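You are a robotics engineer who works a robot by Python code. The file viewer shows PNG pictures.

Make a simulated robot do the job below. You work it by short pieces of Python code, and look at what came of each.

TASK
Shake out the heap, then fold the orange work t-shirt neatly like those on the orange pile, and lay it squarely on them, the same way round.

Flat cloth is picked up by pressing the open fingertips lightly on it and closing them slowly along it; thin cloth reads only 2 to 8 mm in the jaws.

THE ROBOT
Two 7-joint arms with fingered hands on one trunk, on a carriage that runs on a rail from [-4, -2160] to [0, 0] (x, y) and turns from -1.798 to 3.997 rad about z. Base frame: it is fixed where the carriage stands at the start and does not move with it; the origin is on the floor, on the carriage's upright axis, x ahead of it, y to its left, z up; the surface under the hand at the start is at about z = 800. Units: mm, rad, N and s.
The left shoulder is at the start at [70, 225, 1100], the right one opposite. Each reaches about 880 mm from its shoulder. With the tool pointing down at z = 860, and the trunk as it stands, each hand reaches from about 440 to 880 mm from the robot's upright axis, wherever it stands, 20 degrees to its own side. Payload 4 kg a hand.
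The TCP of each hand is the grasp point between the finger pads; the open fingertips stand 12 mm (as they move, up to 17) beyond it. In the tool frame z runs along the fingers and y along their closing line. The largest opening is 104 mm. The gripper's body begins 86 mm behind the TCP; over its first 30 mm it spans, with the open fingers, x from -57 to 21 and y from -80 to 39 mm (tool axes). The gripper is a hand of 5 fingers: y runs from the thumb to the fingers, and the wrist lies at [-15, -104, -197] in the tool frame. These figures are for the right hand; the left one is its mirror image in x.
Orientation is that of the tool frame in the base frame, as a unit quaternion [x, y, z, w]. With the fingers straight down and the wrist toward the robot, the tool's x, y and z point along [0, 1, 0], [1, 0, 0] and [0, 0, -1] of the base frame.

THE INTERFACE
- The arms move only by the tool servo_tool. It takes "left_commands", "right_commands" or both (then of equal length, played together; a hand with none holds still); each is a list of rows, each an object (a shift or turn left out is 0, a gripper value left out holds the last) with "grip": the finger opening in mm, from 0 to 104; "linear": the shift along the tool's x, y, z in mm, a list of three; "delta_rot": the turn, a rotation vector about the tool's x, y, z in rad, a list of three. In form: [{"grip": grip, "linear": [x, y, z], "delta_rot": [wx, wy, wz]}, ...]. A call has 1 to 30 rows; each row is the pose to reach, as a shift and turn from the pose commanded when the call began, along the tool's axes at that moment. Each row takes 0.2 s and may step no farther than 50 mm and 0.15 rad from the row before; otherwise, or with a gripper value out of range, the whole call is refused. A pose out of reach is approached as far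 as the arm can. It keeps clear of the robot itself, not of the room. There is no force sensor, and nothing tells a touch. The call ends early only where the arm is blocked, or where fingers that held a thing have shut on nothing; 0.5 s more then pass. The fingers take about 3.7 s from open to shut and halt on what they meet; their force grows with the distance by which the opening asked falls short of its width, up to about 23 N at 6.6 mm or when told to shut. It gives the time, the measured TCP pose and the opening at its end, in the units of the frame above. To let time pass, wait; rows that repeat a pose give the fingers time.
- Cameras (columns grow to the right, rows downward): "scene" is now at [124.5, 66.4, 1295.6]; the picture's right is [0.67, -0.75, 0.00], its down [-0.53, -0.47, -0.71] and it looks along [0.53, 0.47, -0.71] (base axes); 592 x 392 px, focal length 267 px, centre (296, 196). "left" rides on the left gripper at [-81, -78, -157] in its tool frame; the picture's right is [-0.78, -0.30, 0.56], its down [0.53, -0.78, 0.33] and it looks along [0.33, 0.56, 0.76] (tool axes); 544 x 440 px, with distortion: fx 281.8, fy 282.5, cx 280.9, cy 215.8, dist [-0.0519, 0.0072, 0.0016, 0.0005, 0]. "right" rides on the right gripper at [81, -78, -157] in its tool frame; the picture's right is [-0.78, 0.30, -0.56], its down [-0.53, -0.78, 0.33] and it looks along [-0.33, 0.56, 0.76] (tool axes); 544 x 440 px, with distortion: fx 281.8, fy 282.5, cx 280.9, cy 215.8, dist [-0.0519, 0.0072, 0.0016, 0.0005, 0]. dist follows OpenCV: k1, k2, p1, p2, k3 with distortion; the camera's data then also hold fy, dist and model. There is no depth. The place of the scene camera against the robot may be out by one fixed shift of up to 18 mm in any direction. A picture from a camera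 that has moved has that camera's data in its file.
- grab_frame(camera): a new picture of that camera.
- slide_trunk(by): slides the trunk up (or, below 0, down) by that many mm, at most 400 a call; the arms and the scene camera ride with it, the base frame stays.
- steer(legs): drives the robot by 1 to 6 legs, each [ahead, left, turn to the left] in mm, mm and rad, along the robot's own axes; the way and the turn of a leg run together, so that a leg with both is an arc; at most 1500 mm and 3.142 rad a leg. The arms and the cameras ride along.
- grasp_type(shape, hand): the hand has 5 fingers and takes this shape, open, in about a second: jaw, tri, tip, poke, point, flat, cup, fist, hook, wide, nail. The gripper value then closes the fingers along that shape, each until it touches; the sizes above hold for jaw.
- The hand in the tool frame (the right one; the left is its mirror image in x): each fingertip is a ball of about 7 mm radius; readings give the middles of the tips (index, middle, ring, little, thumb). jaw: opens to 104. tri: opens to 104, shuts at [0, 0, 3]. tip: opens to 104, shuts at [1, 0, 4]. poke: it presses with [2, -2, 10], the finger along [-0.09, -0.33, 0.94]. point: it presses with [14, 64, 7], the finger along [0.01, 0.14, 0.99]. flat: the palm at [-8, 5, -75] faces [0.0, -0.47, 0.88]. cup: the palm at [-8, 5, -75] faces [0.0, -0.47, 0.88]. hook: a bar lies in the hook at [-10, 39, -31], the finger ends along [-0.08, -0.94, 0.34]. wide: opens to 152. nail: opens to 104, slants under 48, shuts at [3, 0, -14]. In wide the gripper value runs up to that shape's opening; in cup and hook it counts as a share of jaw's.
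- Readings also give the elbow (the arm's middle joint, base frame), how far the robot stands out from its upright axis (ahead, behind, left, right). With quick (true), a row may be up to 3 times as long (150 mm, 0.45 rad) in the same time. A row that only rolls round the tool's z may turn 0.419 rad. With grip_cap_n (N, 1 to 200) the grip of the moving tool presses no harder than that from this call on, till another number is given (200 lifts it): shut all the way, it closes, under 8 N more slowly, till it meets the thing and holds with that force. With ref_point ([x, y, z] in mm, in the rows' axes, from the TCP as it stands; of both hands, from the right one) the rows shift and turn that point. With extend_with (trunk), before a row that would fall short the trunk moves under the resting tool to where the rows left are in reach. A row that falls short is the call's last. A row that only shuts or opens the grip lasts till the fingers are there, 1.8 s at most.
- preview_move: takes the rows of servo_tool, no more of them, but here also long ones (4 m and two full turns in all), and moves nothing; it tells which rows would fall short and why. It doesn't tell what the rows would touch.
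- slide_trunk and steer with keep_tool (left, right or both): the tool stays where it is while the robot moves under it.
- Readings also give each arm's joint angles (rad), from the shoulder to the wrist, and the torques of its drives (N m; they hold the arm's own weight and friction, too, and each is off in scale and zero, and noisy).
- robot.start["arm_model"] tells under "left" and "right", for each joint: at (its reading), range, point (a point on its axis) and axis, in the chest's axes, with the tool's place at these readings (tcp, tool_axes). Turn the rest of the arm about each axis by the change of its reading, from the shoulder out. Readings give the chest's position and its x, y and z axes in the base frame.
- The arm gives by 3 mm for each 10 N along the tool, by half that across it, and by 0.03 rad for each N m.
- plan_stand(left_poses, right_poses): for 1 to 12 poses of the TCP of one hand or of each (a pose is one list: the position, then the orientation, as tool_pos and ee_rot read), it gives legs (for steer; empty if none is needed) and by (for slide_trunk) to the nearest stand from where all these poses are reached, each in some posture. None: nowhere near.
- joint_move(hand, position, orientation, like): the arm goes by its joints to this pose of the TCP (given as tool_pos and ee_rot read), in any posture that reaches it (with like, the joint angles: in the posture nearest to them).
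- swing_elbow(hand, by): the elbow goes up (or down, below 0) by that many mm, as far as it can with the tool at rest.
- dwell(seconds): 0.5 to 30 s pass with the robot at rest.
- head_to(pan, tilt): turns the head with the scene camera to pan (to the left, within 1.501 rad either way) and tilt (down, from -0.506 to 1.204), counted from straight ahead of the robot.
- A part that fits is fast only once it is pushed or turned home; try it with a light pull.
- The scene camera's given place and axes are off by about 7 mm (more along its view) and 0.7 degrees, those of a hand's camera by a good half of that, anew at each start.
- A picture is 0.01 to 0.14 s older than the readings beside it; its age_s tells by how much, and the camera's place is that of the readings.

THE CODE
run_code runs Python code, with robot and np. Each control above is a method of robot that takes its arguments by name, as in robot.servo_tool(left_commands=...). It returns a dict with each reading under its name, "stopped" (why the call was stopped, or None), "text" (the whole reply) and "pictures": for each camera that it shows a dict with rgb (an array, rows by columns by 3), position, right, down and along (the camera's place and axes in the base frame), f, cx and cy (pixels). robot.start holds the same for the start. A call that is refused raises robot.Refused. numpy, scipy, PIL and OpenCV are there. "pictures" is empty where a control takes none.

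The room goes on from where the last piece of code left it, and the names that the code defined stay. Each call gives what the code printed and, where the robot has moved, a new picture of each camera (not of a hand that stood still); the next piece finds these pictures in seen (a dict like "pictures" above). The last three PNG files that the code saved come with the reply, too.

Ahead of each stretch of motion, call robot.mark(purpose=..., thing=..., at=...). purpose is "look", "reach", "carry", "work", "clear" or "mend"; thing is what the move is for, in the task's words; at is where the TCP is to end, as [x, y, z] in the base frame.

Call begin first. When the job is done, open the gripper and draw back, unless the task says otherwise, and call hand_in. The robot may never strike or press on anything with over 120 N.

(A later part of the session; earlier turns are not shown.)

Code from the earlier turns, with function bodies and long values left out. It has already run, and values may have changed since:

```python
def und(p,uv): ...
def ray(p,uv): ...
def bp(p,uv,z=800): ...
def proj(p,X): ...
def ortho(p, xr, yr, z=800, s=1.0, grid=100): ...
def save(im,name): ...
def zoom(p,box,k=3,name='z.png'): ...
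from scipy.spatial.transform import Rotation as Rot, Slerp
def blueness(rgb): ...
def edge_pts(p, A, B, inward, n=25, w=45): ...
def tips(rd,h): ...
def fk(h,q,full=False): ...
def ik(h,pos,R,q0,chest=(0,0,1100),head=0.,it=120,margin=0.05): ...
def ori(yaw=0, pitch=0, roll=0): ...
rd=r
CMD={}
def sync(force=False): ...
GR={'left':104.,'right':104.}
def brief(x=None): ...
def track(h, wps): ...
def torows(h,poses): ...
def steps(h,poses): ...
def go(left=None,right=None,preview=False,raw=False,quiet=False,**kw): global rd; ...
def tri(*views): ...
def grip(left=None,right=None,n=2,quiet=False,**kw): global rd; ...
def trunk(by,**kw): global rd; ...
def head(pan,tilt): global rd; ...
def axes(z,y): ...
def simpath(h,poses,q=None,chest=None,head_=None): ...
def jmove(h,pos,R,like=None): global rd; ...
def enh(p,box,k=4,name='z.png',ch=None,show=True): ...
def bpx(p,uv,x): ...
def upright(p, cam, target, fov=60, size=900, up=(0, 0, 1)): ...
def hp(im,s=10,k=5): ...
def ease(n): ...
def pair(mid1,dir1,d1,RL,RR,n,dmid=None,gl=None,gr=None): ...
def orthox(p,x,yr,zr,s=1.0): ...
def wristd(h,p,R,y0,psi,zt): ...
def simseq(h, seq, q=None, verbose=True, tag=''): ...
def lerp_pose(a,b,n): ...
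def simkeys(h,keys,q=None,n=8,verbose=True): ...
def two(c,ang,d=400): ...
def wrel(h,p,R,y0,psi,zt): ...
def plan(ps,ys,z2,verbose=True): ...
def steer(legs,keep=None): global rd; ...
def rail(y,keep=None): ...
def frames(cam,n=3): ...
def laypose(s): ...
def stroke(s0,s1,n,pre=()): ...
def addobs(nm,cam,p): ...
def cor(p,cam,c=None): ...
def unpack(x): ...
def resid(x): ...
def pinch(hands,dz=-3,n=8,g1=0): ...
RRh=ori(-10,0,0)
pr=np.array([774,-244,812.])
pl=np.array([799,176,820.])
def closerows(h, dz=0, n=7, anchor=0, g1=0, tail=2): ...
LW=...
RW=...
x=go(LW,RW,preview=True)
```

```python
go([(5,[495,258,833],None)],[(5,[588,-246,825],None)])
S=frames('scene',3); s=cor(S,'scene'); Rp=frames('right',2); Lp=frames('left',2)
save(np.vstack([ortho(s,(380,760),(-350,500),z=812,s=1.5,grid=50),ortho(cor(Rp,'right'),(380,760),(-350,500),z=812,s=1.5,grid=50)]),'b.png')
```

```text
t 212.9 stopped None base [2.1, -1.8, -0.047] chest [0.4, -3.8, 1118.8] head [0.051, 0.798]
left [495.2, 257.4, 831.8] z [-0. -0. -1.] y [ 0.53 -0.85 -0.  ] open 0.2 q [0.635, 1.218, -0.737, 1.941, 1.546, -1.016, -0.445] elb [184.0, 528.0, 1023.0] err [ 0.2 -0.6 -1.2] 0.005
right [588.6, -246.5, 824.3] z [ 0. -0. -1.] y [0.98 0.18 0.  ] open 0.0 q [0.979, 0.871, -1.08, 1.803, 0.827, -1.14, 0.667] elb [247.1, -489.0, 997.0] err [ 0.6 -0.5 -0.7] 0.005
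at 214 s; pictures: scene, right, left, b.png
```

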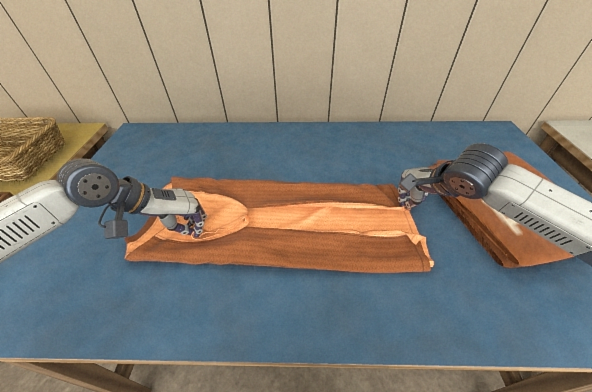

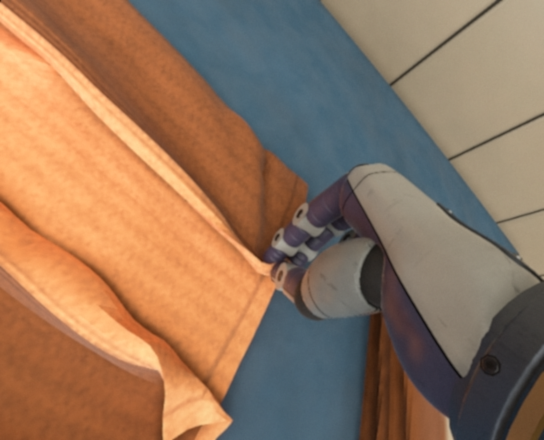

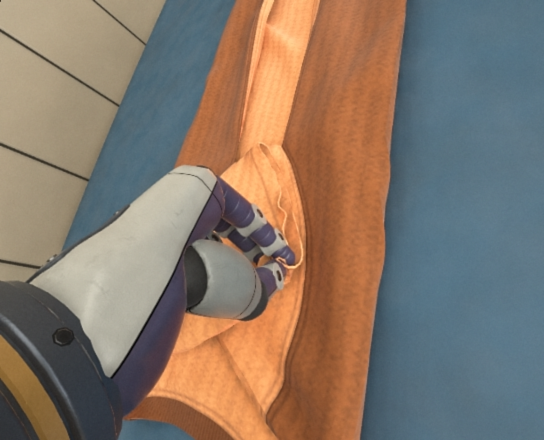

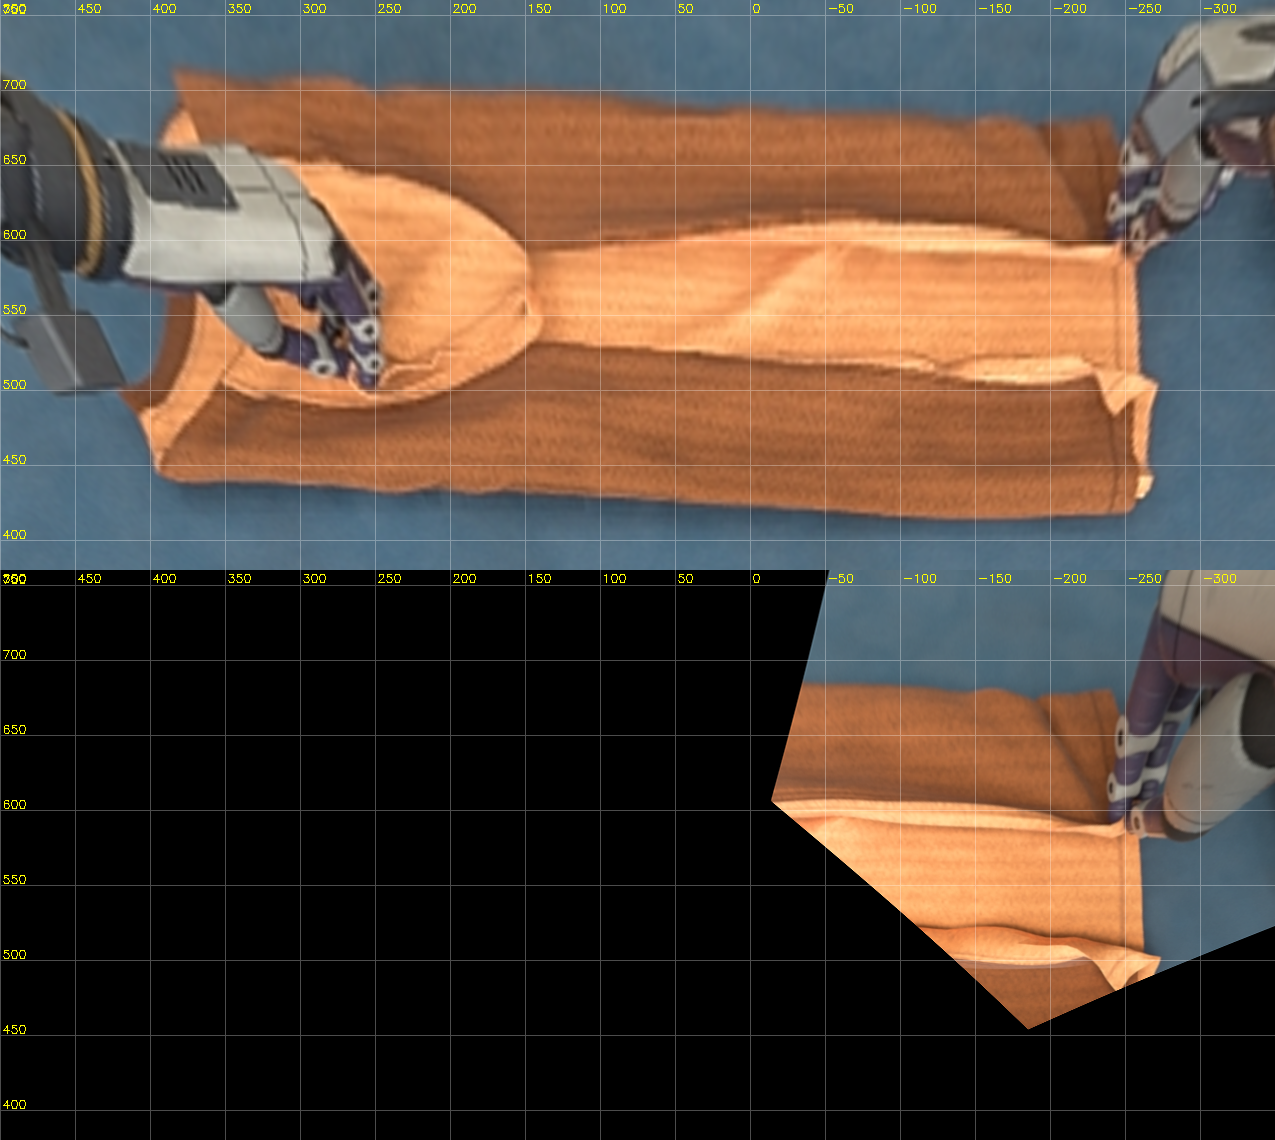

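```python
robot.mark(purpose="clear", thing="let go of the far flap", at=[495,255,900])
grip(left=30,right=32,n=1,quiet=True)
go([(4,[494,256,900],None,40)],[(4,[586,-248,895],None,42)],quiet=True)
S=frames('scene',3); s=cor(S,'scene')
save(ortho(s,(380,760),(-350,500),z=812,s=1.5,grid=50),'b.png')
def rotz(pose,deg,c=(0,-3,0)):
    Z=Rot.from_euler('z',deg,degrees=True); return Z.apply(np.array(pose[0],float)-c)+c,Z*pose[1]
psi0=np.degrees(rd['robot x, y, heading'][2])
for ps,yl in ((40,80),(35,75),(45,85)):
    print('heading',ps,'yaw',yl)
    for h,P,Rr_ in (('left',[470,385],ori(yl)),('right',[688,375],ori(75))):
        A=(np.r_[P,930],Rr_); b=(-3,psi0,1119); b2=(-3,ps,1119); b3=(-480,ps,1119)
        K=[(*CMD[h],b),(*rotz(A,psi0-ps),b),(*A,b2),(np.r_[P,812],Rr_,b2),(np.r_[P[0]-3,300,905],Rr_,b2),(np.r_[P[0]-3,300-477,905],Rr_,b3),(np.r_[P[0]-25,-245,830],Rr_,b3)]
        q=None
        for i in (0,2,3,5):
            q,w,mm=simseq(h,lerp_pose(K[i],K[i+1],6),q,i in(2,5),str(i))
```

```text
heading 40 yaw 80
2 left worst 0.6 margins [1.6  0.48 1.14 1.12 2.18 0.06 1.17] q [ 1.23  0.08 -1.42  1.33  0.59 -1.8   1.83] elb [ 150.  428. 1007.]
5 left worst 0.5 margins [1.54 0.26 0.98 1.05 2.01 0.03 0.8 ] q [ 1.32 -0.14 -1.59  1.46  0.81 -1.98  2.2 ] elb [ 199. -105. 1035.]
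2 right worst 0.7 margins [1.61 0.71 1.51 0.68 1.6  0.89 2.65] q [ 1.23  0.3  -1.05  0.72  1.26 -0.96 -0.35] elb [ 493.    6. 1017.]
5 right worst 0.7 margins [1.74 1.03 1.55 1.1  1.58 0.87 2.84] q [ 1.05  0.79 -1.02  1.41  1.27 -1.03 -0.13] elb [ 517. -640. 1003.]
heading 35 yaw 75
2 left worst 0.6 margins [1.62 0.63 1.16 0.99 2.17 0.06 1.19] q [ 1.21  0.23 -1.4   1.47  0.59 -1.8   1.81] elb [ 152.  451. 1003.]
5 left worst 0.5 margins [1.54 0.39 0.98 0.92 2.01 0.03 0.81] q [ 1.32 -0.01 -1.58  1.59  0.81 -1.98  2.19] elb [ 211.  -86. 1034.]
2 right worst 0.6 margins [1.56 0.5  1.52 0.42 1.56 0.91 2.5 ] q [ 1.29  0.09 -1.04  0.45  1.3  -0.94 -0.51] elb [ 465.   30. 1035.]
5 right worst 0.7 margins [1.7  0.88 1.52 1.05 1.59 0.87 2.78] q [ 1.1   0.65 -1.04  1.32  1.26 -1.05 -0.18] elb [ 505. -634.  999.]
heading 45 yaw 85
2 left worst 0.6 margins [1.59 0.33 1.14 1.14 2.2  0.07 1.16] q [ 1.23 -0.07 -1.43  1.18  0.58 -1.79  1.84] elb [ 148.  400. 1010.]
5 left worst 0.5 margins [1.54 0.14 0.98 1.18 2.03 0.03 0.81] q [ 1.31 -0.27 -1.59  1.33  0.8  -1.98  2.2 ] elb [ 188. -128. 1035.]
2 right worst 0.6 margins [1.65 0.88 1.52 0.85 1.6  0.87 2.74] q [ 1.18  0.48 -1.04  0.89  1.24 -0.97 -0.26] elb [ 513.   -7. 1009.]
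5 right worst 0.7 margins [1.79 1.18 1.57 1.02 1.57 0.87 2.89] q [ 1.    0.94 -0.99  1.5   1.29 -1.   -0.09] elb [ 527. -645. 1012.]
at 216 s; pictures: scene, right, left, b.png
```

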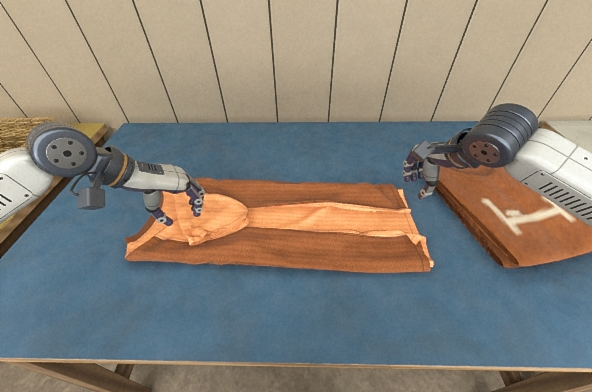

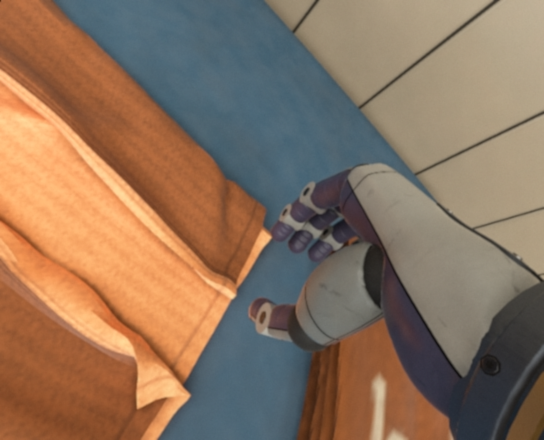

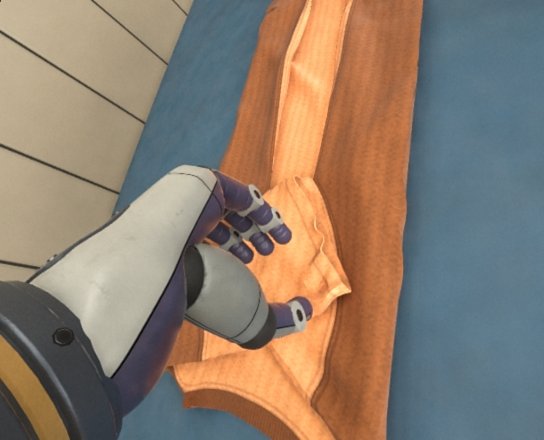

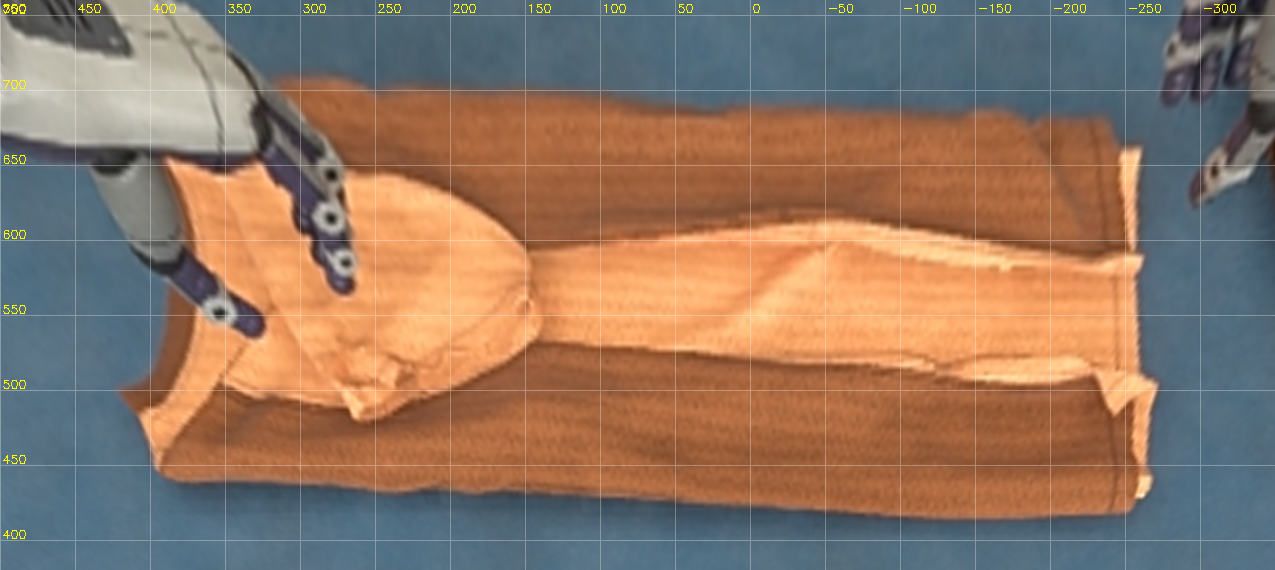

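```python
robot.mark(purpose="reach", thing="shoulder corners of the t-shirt", at=[468,370,940])
trunk(50)
ps=42; psi0=np.degrees(rd['robot x, y, heading'][2])
AL=rotz(([462,360,945],ori(78)),psi0-ps); AR=rotz(([688,350,945],ori(72)),psi0-ps)
LW=[(15,*AL,44)]; RW=[(12,*AR,44)]
print(AL[0],AR[0]); simpath('left',track('left',LW)); simpath('right',track('right',RW))
x=go(LW,RW,preview=True)
if 'every row is in reach' in x['text']:
    go(LW,RW,quiet=True)
    steer([[0,0,np.radians(ps-psi0)]])
    head(-0.4,0.8)
```

```text
t 217.6 stopped None base [2.1, -1.8, -0.047] chest [0.5, -3.7, 1168.3] head [0.051, 0.798]
left [493.6, 255.6, 948.6] z [-0. -0. -1.] y [ 0.53 -0.85 -0.  ] open 37.5 q [0.77, 1.241, -0.696, 1.984, 1.62, -1.15, -0.372] elb [191.0, 531.0, 1091.0] err [0. 0. 0.] 0.0
right [586.1, -248.4, 943.5] z [ 0. -0. -1.] y [0.98 0.18 0.  ] open 41.6 q [1.107, 0.892, -1.045, 1.852, 0.946, -1.267, 0.649] elb [255.0, -495.0, 1076.0] err [0. 0. 0.] 0.0
[583.7299 -69.8758 945.    ] [ 737.3572 -235.932   945.    ]
left worst 0.5 q [ 1.32  0.03 -1.33  1.42  0.64 -1.96  1.78] elbow [ 411.  192. 1088.]
right worst 0.8 q [ 1.29  0.5  -1.05  1.02  1.23 -1.11 -0.12] elbow [ 349. -394. 1092.]
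left max step [29.241  0.138]
right max step [16.337  0.032]
every row is in reach
left fingertips at the last pose, as now bent (base frame): [[609.0, -60.0, 942.0], [600.0, -46.0, 942.0], [590.0, -32.0, 946.0], [584.0, -18.0, 959.0], [560.0, -85.0, 943.0]]
right fingertips at the last pose, as now bent (base frame): [[759.0, -218.0, 941.0], [767.0, -234.0, 941.0], [775.0, -249.0, 944.0], [784.0, -261.0, 957.0], [711.0, -250.0, 942.0]]
t 223.6 stopped None base [-2.5, -0.7, 0.737] chest [0.5, -4.2, 1168.3] head [0.051, 0.798]
left [460.9, 358.8, 946.1] z [ 0.    0.01 -1.  ] y [0.21 0.98 0.01] open 43.2 q [1.264, 0.01, -1.258, 1.429, 0.545, -1.993, 1.721] elb [154.0, 417.0, 1071.0] err [0. 0. 0.] 0.0
right [687.8, 349.0, 945.4] z [-0. -0. -1.] y [ 0.31  0.95 -0.  ] open 43.0 q [1.278, 0.497, -1.025, 1.021, 1.206, -1.124, -0.117] elb [522.0, -34.0, 1090.0] err [0. 0. 0.] 0.0
at 225 s; pictures: scene, right, left
```

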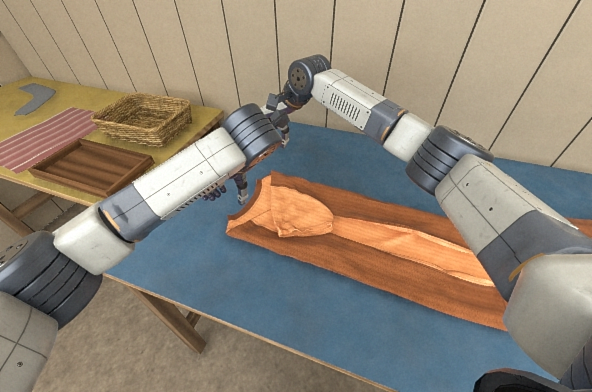

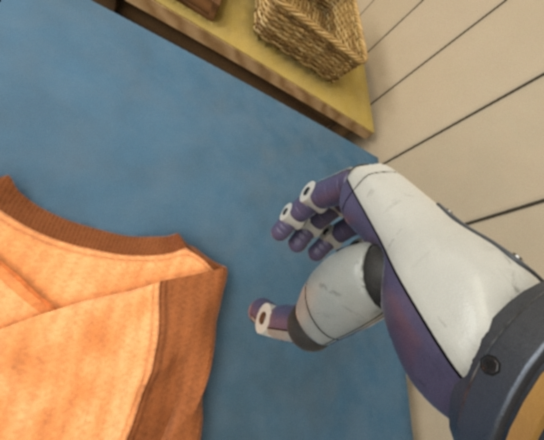

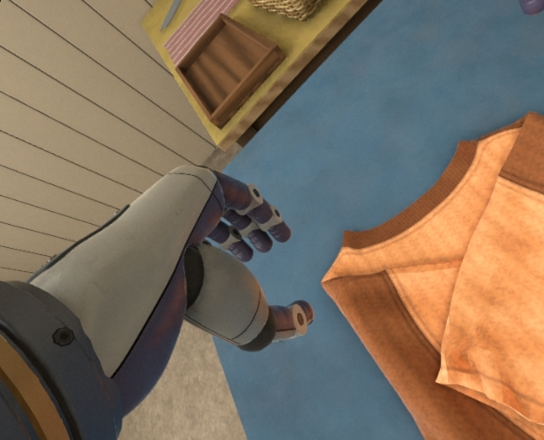

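```python
Lp=frames('left',2); Rp=frames('right',2); l=cor(Lp,'left'); r_=cor(Rp,'right')
save(np.hstack([ortho(l,(410,740),(250,450),z=808,s=3,grid=50),ortho(r_,(410,740),(250,450),z=808,s=3,grid=50)]),'b.png')
S=frames('scene',2); s=cor(S,'scene')
print(tri((l,(530,113)),(r_,(227,269))),tri((l,(323,281)),(s,(227,233))),tri((l,(461,141)),(r_,(178,234))))
```

```text
(array([710.8, 381.9, 804. ]), [1.6, 1.6]) (array([443.6, 389.5, 814.2]), [1.8, 1.8]) (array([647.2, 403.6, 817.8]), [0.5, 0.5])
at 225 s; pictures: b.png
```

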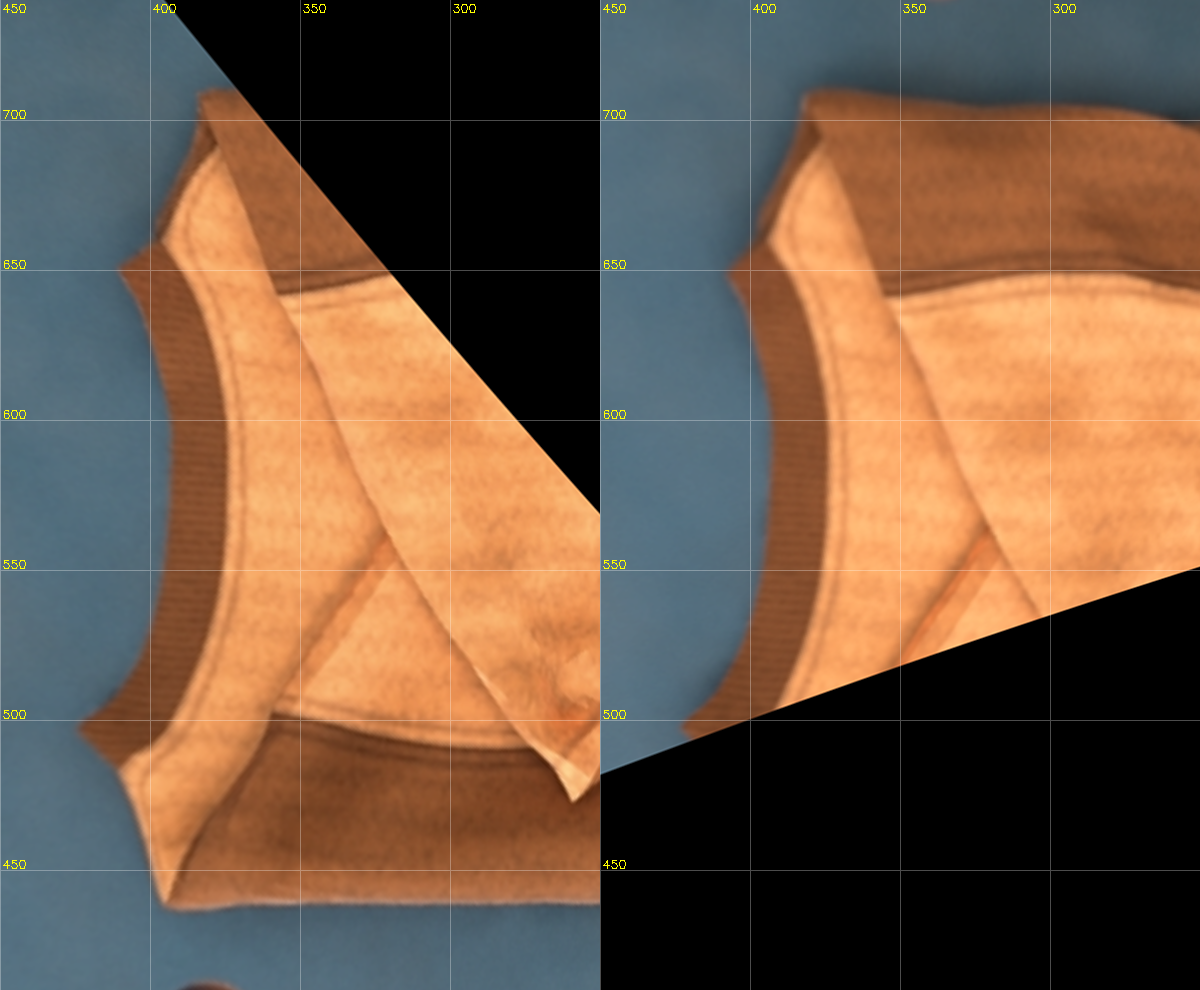

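```python
RLh=ori(80,-3,0); RRh=ori(76,-3,0)
pl=np.array([466,397,813.]); pr=np.array([688,384,813.])
LW=[(4,pl+[0,0,45],RLh,48),(8,pl,None,48)]; RW=[(4,pr+[0,0,45],RRh,48),(8,pr,None,48)]
x=go(LW,RW,preview=True)
if 'every row is in reach' in x['text']:
    robot.mark(purpose="reach", thing="shoulder corners of the t-shirt", at=[462,375,811])
    go(LW,RW); A=seen
    go(closerows('left',-3,anchor=-1),closerows('right',-3,anchor=-1),raw=True)
    print(rd['left_fingertips'],rd['right_fingertips'])
```

```text
left max step [28.938  0.022]
right max step [28.316  0.028]
every row is in reach
left fingertips at the last pose, as now bent (base frame): [[477.0, 424.0, 808.0], [460.0, 428.0, 808.0], [443.0, 431.0, 812.0], [429.0, 436.0, 823.0], [461.0, 368.0, 812.0]]
right fingertips at the last pose, as now bent (base frame): [[689.0, 414.0, 808.0], [706.0, 410.0, 808.0], [722.0, 406.0, 811.0], [737.0, 405.0, 823.0], [681.0, 356.0, 812.0]]
t 227.4 stopped None base [-2.5, -0.6, 0.737] chest [0.0, -3.9, 1168.0] head [-0.4, 0.798]
left [465.2, 397.6, 814.0] z [-0.01 -0.05 -1.  ] y [ 0.17  0.98 -0.05] open 47.4 q [1.173, 0.056, -1.445, 1.225, 0.586, -1.672, 1.798] elb [135.0, 421.0, 1038.0] err [-0.8  0.6  1. ] 0.003
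right [687.5, 384.4, 813.7] z [-0.01 -0.05 -1.  ] y [ 0.24  0.97 -0.05] open 46.7 q [1.203, 0.23, -1.007, 0.513, 1.25, -0.934, -0.48] elb [479.0, 43.0, 1057.0] err [-0.5  0.4  0.7] 0.003
t 229.9 stopped None base [-2.5, -0.6, 0.737] chest [-0.9, -4.0, 1168.0] head [-0.4, 0.798]
left [461.0, 377.0, 812.1] z [-0.01 -0.05 -1.  ] y [ 0.17  0.98 -0.05] open 8.3 q [1.154, 0.038, -1.45, 1.262, 0.569, -1.709, 1.838] elb [137.0, 415.0, 1032.0] err [-1.2  1.6  2.1] 0.006
right [682.4, 363.5, 812.4] z [-0.01 -0.05 -1.  ] y [ 0.24  0.97 -0.05] open 9.4 q [1.141, 0.34, -1.012, 0.719, 1.218, -0.951, -0.382] elb [492.0, 6.0, 1042.0] err [-0.3  0.8  2.4] 0.007
[[-6.8, 10.5, 3.9], [10.2, 8.5, 2.0], [27.8, 6.1, 1.1], [41.8, 8.6, -11.5], [-0.6, 1.9, -3.0]] [[5.9, 13.2, 4.4], [-9.3, 11.3, 4.2], [-27.3, 7.3, -0.3], [-42.7, 9.2, -12.2], [2.3, -0.2, -0.6]]
at 230 s; pictures: scene, right, left
```

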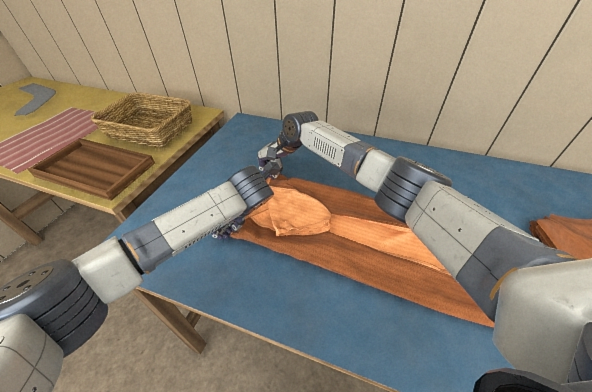

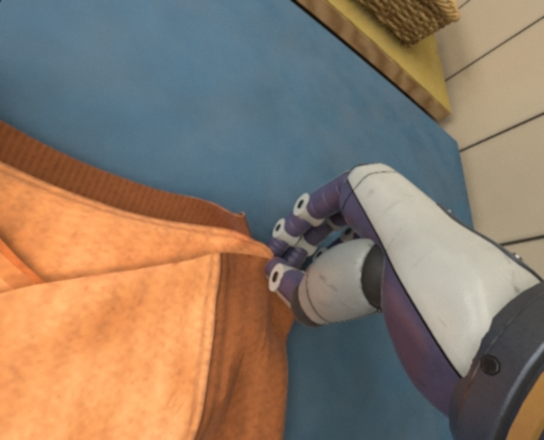

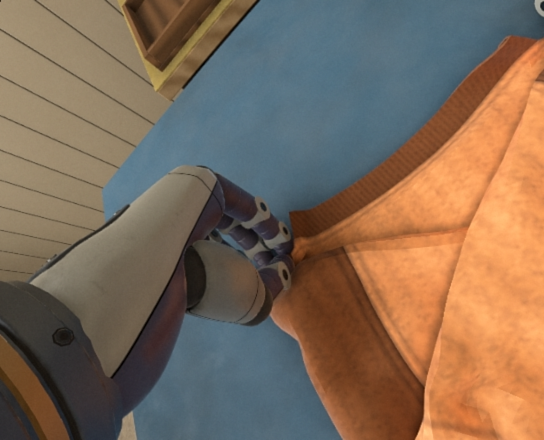

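```python
LW=[(3,[460,370,850],None),(8,[452,305,895],ori(82,12,0))]; RW=[(3,[682,357,850],None),(8,[674,293,895],ori(80,12,0))]
x=go(LW,RW,preview=True)
if 'every row is in reach' in x['text']:
    robot.mark(purpose="work", thing="fold the t-shirt in half, shoulders onto the hem", at=[440,-225,830])
    go(LW,RW)
```

```text
left max step [19.245  0.068]
right max step [19.017  0.07 ]
every row is in reach
left fingertips at the last pose, as now bent (base frame): [[461.0, 316.0, 893.0], [442.0, 315.0, 895.0], [425.0, 316.0, 895.0], [411.0, 317.0, 908.0], [453.0, 307.0, 898.0]]
right fingertips at the last pose, as now bent (base frame): [[670.0, 308.0, 894.0], [686.0, 303.0, 893.0], [703.0, 295.0, 897.0], [717.0, 292.0, 909.0], [672.0, 292.0, 896.0]]
t 232.2 stopped None base [-2.5, -0.6, 0.737] chest [0.3, -3.3, 1168.4] head [-0.4, 0.798]
left [451.7, 305.9, 895.2] z [ 0.03  0.2  -0.98] y [0.14 0.97 0.2 ] open 3.0 q [1.347, -0.117, -1.632, 1.417, 0.648, -2.009, 2.103] elb [184.0, 385.0, 1093.0] err [-0.3  0.9  0.2] 0.005
right [673.3, 293.0, 894.7] z [ 0.04  0.2  -0.98] y [0.17 0.96 0.2 ] open 3.9 q [0.993, 0.74, -0.904, 1.326, 1.346, -0.873, -0.325] elb [517.0, -134.0, 1036.0] err [-0.7  0.  -0.3] 0.007
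at 232 s; pictures: scene, right, left
```

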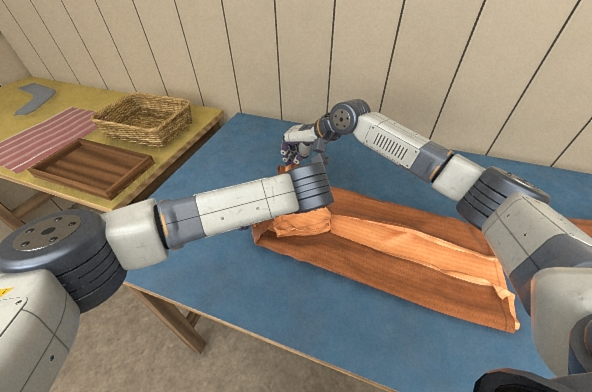

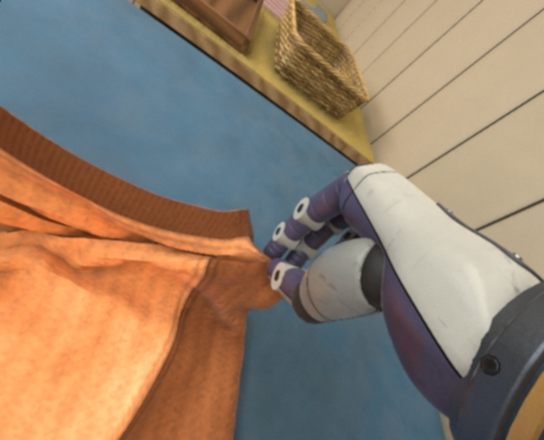

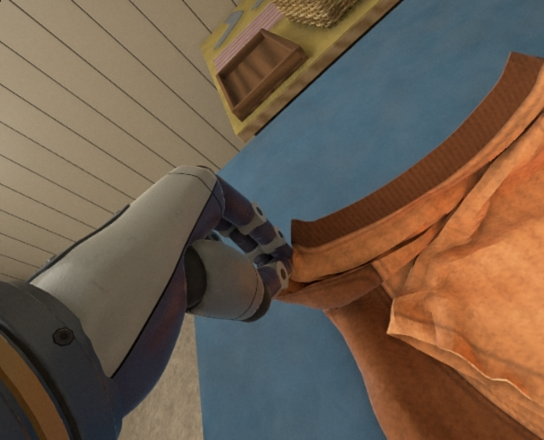

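```python
rail(-485)
S=frames('scene',2); s=cor(S,'scene')
save(ortho(s,(350,800),(-350,200),z=815,s=2,grid=50),'b.png')
```

```text
t 236.0 stopped None base [-4.7, -487.9, 0.732] chest [-0.6, -485.7, 1168.4] head [-0.4, 0.798]
left [451.3, -177.0, 895.0] z [ 0.03  0.2  -0.98] y [0.14 0.97 0.2 ] open 3.0 q [1.346, -0.117, -1.632, 1.417, 0.648, -2.009, 2.103] elb [183.0, -98.0, 1092.0] err [0. 0. 0.] 0.0
right [673.2, -190.0, 894.3] z [ 0.04  0.2  -0.98] y [0.17 0.96 0.2 ] open 3.7 q [0.993, 0.738, -0.906, 1.325, 1.346, -0.873, -0.326] elb [516.0, -616.0, 1036.0] err [0. 0. 0.] 0.0
at 236 s; pictures: scene, right, left, b.png
```

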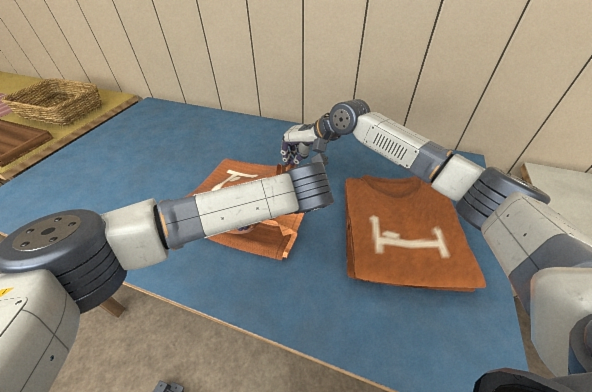

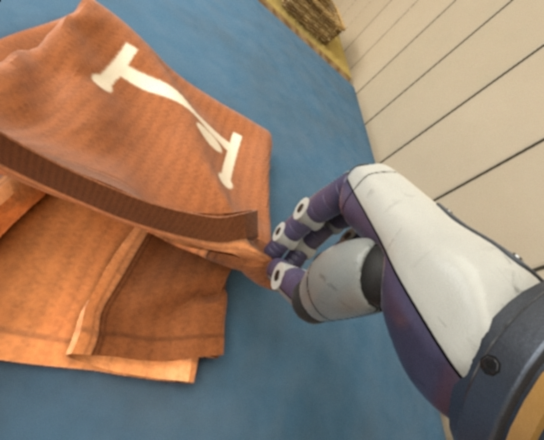

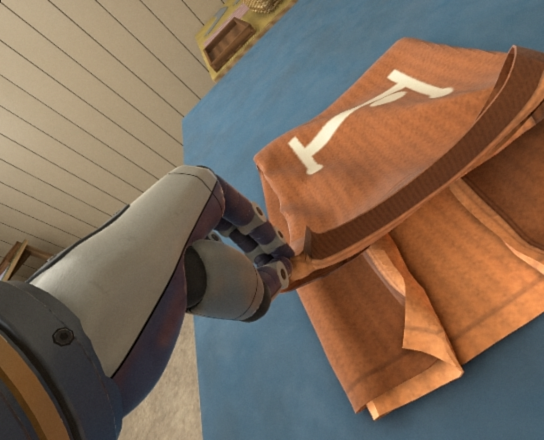

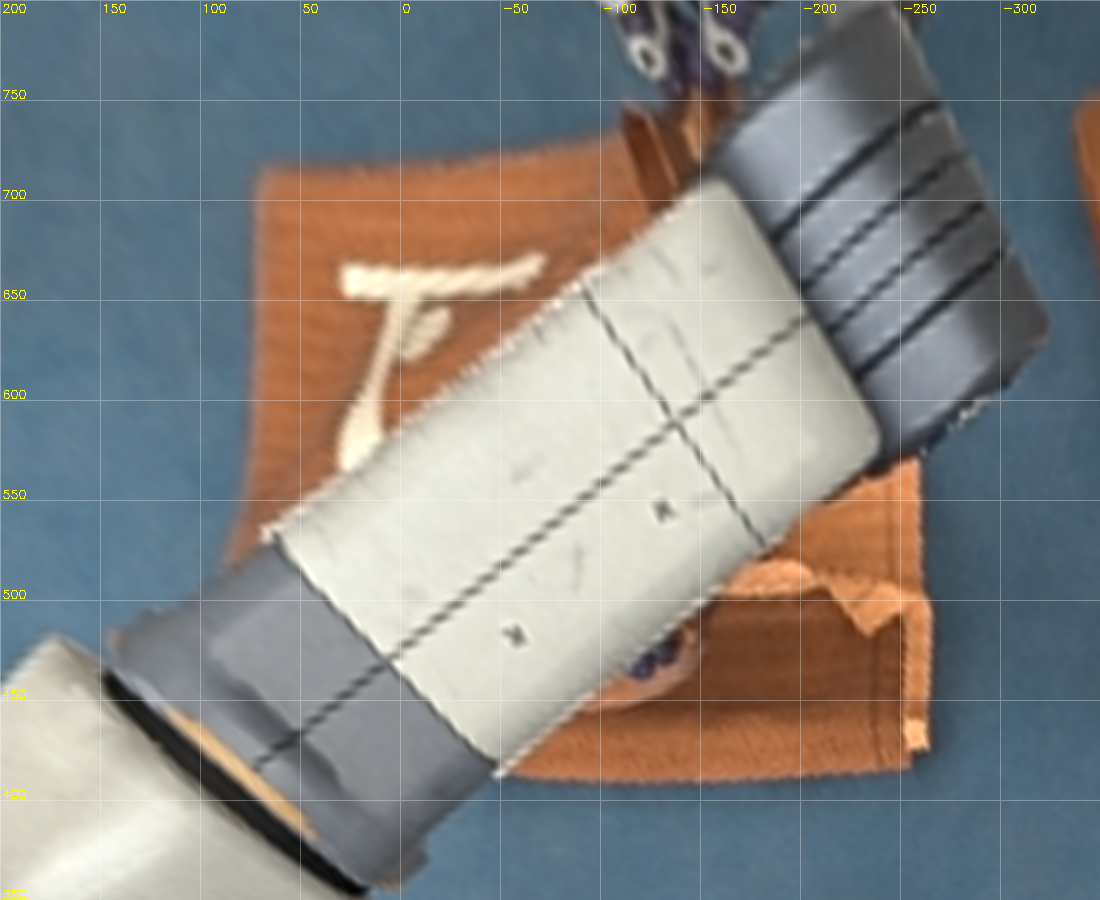

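```python
Lp=frames('left',2); Rp=frames('right',2); l=cor(Lp,'left'); r_=cor(Rp,'right')
save(np.hstack([ortho(l,(380,760),(-300,180),z=808,s=1.6,grid=50),ortho(r_,(380,760),(-300,180),z=808,s=1.6,grid=50)]),'b.png')
zoom(Lp,(230,20,470,300),4,'a.png'); zoom(Rp,(0,0,290,260),4,'c.png')
print(tri((l,(255,158)),(r_,(85,0))),tri((l,(404,39)),(r_,(270,131))))
print(tri((l,(312,172)),(r_,(102,86))),tri((l,(447,92)),(r_,(228,186))),tri((l,(293,141)),(r_,(131,46))),tri((l,(392,73)),(r_,(236,136))))
```

```text
(array([451.1,  52.7, 846.7]), [0.6, 0.6]) (array([690.5,  45.8, 837.6]), [3.2, 3.2])
(array([498.9,   7.8, 796.7]), [1.1, 1.1]) (array([656.5, -64.9, 820.5]), [0.4, 0.4]) (array([506. ,  40.6, 835.5]), [1.3, 1.3]) (array([652.8,  25.4, 820.2]), [0.8, 0.8])
at 236 s; pictures: b.png, a.png, c.png
```

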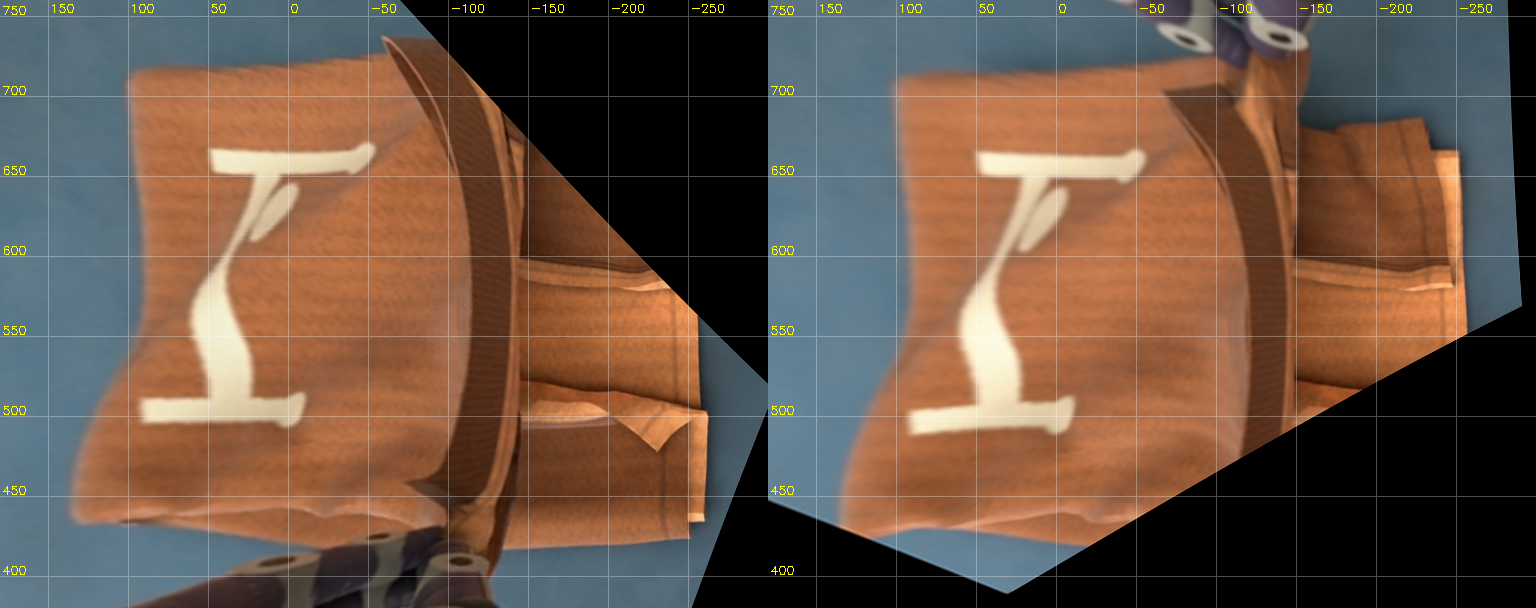

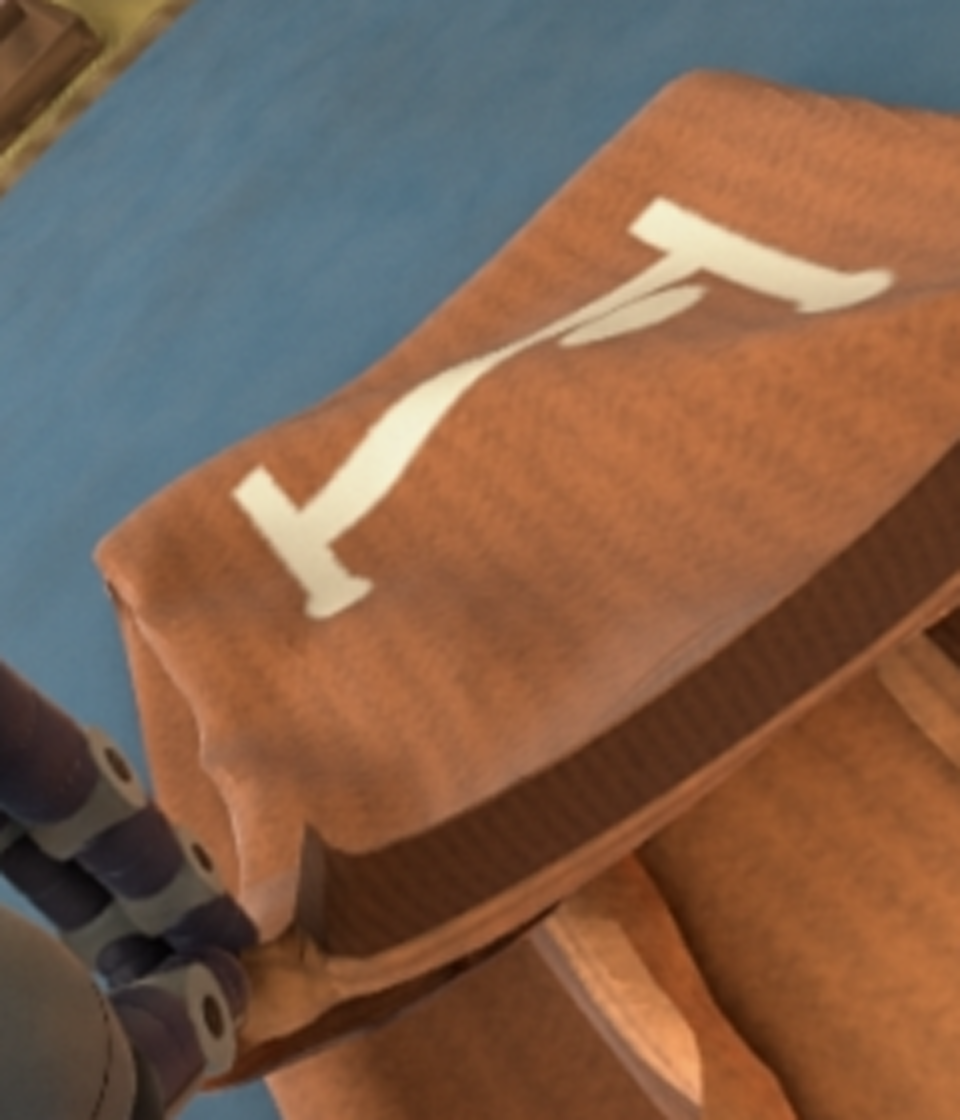

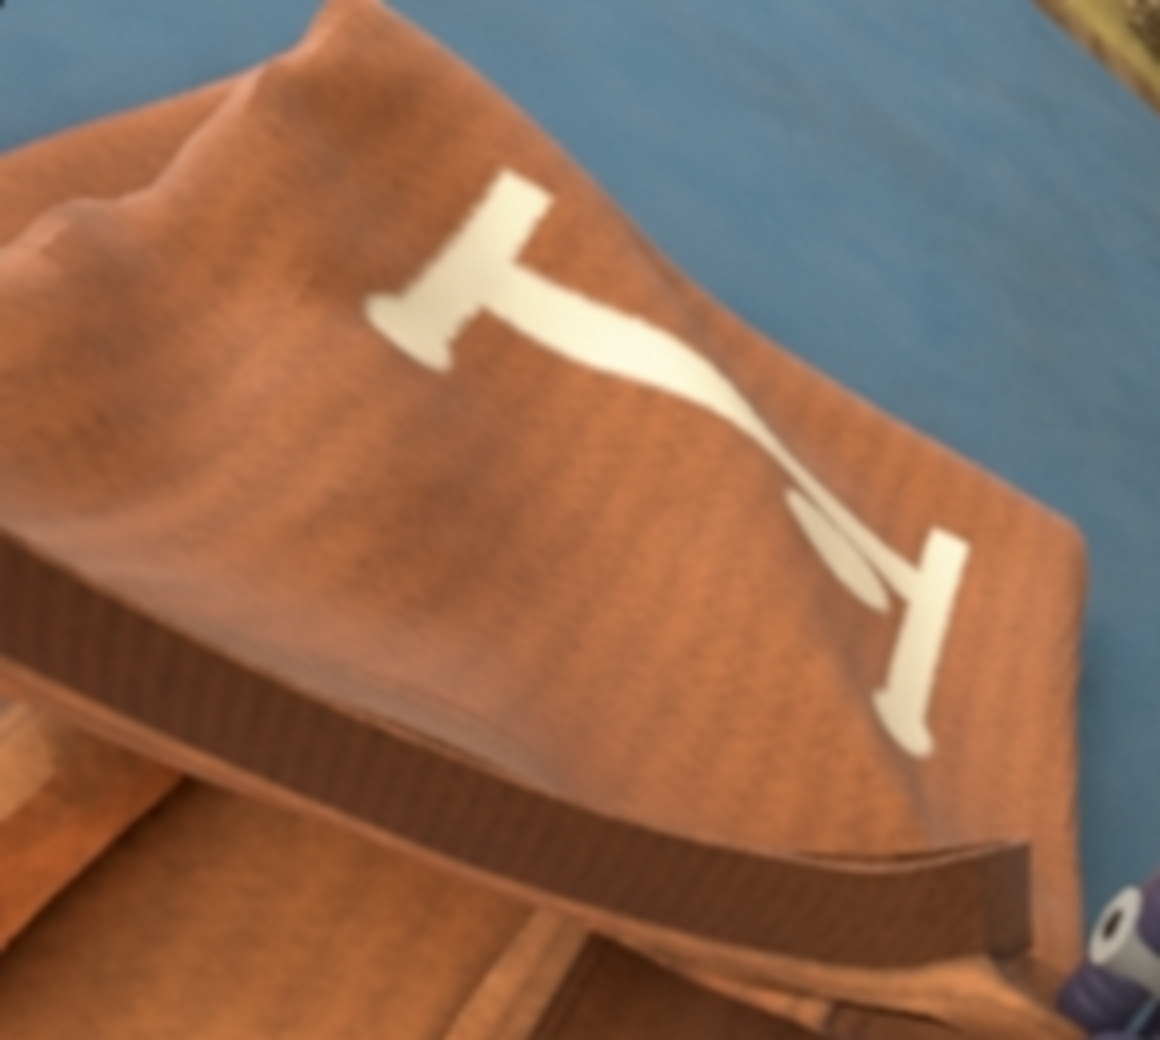

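```python
PLf=(np.array([438,-222,836.]),ori(80,35,0)); PRf=(np.array([659,-226,836.]),ori(84,35,0))
for y0 in (-488,-560,-620):
    print(y0)
    for h,P in (('left',PLf),('right',PRf)):
        b=(-486,42,1168); b2=(y0,42,1168)
        simkeys(h,[(*CMD[h],b),(*CMD[h],b2),(*P,b2)],n=6)
```

```text
-488
1 left worst 0.3 margins [1.57 0.28 0.88 1.09 2.14 0.03 0.85] q [ 1.4  -0.12 -1.69  1.42  0.73 -1.97  2.15] elb [ 186.  -97. 1108.]
2 left worst 30.9 margins [1.51 0.03 0.41 1.1  2.04 0.03 0.55] q [ 1.42 -0.37 -2.16  1.34  0.77 -1.98  2.46] elb [ 222. -173. 1112.]
1 right worst 0.3 margins [1.97 1.13 1.66 1.19 1.52 1.13 2.68] q [ 1.    0.73 -0.91  1.32  1.34 -0.87 -0.32] elb [ 516. -616. 1036.]
2 right worst 0.1 margins [1.69 1.17 1.69 1.12 0.96 1.22 1.91] q [ 0.54  0.77 -0.58  1.36  1.9  -0.56 -1.09] elb [ 462. -682.  960.]
-560
1 left worst 0.6 margins [1.57 0.31 0.9  1.08 2.17 0.03 0.89] q [ 1.4   0.02 -1.67  1.43  0.68 -1.88  2.04] elb [ 158. -130. 1109.]
2 left worst 0.0 margins [1.57 0.15 0.44 1.08 2.21 0.03 0.62] q [ 1.4  -0.26 -2.13  1.33  0.65 -1.98  2.38] elb [ 206. -209. 1102.]
1 right worst 0.5 margins [1.87 0.93 1.62 1.05 1.53 1.13 2.65] q [ 1.1   0.53 -0.95  1.09  1.29 -0.87 -0.35] elb [ 511. -614. 1041.]
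2 right worst 0.1 margins [1.83 0.97 1.65 1.1  1.09 1.21 1.97] q [ 0.68  0.6  -0.65  1.2   1.77 -0.55 -1.04] elb [ 468. -686.  954.]
-620
1 left worst 0.7 margins [1.57 0.33 0.92 1.08 2.21 0.03 0.92] q [ 1.4   0.12 -1.65  1.39  0.64 -1.79  1.94] elb [ 136. -166. 1109.]
2 left worst 0.0 margins [1.58 0.34 0.63 1.1  2.28 0.04 0.82] q [ 1.28 -0.06 -1.94  1.36  0.34 -1.97  2.18] elb [ 168. -220. 1064.]
1 right worst 0.1 margins [1.78 0.73 1.61 0.77 1.54 1.13 2.56] q [ 1.19  0.33 -0.96  0.8   1.3  -0.84 -0.44] elb [ 495. -605. 1056.]
2 right worst 0.1 margins [1.85 0.78 1.64 0.85 1.14 1.23 1.94] q [ 0.79  0.44 -0.66  1.02  1.72 -0.56 -1.06] elb [ 465. -684.  958.]
at 236 s; pictures: none, as the robot has not moved
```

```python
rail(-590,keep='both')
LW=[(5,[442,-212,865],ori(81,24,0)),(9,[437,-226,836],ori(82,31,0))]; RW=[(5,[664,-218,865],ori(83,24,0)),(9,[659,-229,836],ori(85,31,0))]
x=go(LW,RW,preview=True)
if 'every row is in reach' in x['text']:
    go(LW,RW)
    Lp=frames('left',2); Rp=frames('right',2); l=cor(Lp,'left'); r_=cor(Rp,'right'); S=frames('scene',2); s=cor(S,'scene')
    save(np.hstack([ortho(p,(380,760),(-300,120),z=815,s=1.3,grid=50) for p in (l,r_,s)]),'b.png')
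```

```text
t 239.1 stopped None base [-1.7, -590.6, 0.736] chest [-1.0, -587.6, 1167.9] head [-0.4, 0.798]
left [451.6, -177.1, 895.1] z [ 0.03  0.2  -0.98] y [0.14 0.97 0.21] open 3.0 q [1.384, 0.068, -1.634, 1.408, 0.63, -1.85, 1.977] elb [146.0, -147.0, 1104.0] err [0. 0. 0.] 0.0
right [673.1, -189.9, 894.2] z [ 0.04  0.2  -0.98] y [0.17 0.96 0.2 ] open 3.7 q [1.131, 0.44, -0.941, 0.967, 1.288, -0.862, -0.389] elb [504.0, -610.0, 1045.0] err [0. 0. 0.] 0.0
left max step [11.153  0.05 ]
right max step [9.856 0.052]
every row is in reach
left fingertips at the last pose, as now bent (base frame): [[442.0, -214.0, 837.0], [427.0, -218.0, 837.0], [410.0, -219.0, 837.0], [394.0, -222.0, 849.0], [436.0, -224.0, 838.0]]
right fingertips at the last pose, as now bent (base frame): [[654.0, -215.0, 839.0], [670.0, -220.0, 838.0], [687.0, -227.0, 839.0], [700.0, -234.0, 850.0], [658.0, -230.0, 837.0]]
t 242.0 stopped None base [-1.7, -590.6, 0.736] chest [-1.1, -587.4, 1167.2] head [-0.4, 0.798]
left [436.5, -225.4, 836.0] z [ 0.07  0.51 -0.86] y [0.12 0.85 0.52] open 3.0 q [1.276, -0.124, -1.906, 1.346, 0.421, -2.012, 2.208] elb [178.0, -205.0, 1064.0] err [-0.5  0.6  0. ] 0.003
right [658.8, -228.0, 836.6] z [ 0.05  0.52 -0.85] y [0.08 0.85 0.52] open 3.7 q [0.77, 0.538, -0.689, 1.122, 1.66, -0.604, -0.939] elb [473.0, -683.0, 963.0] err [-0.2  1.   0.6] 0.005
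at 242 s; pictures: scene, right, left, b.png
```

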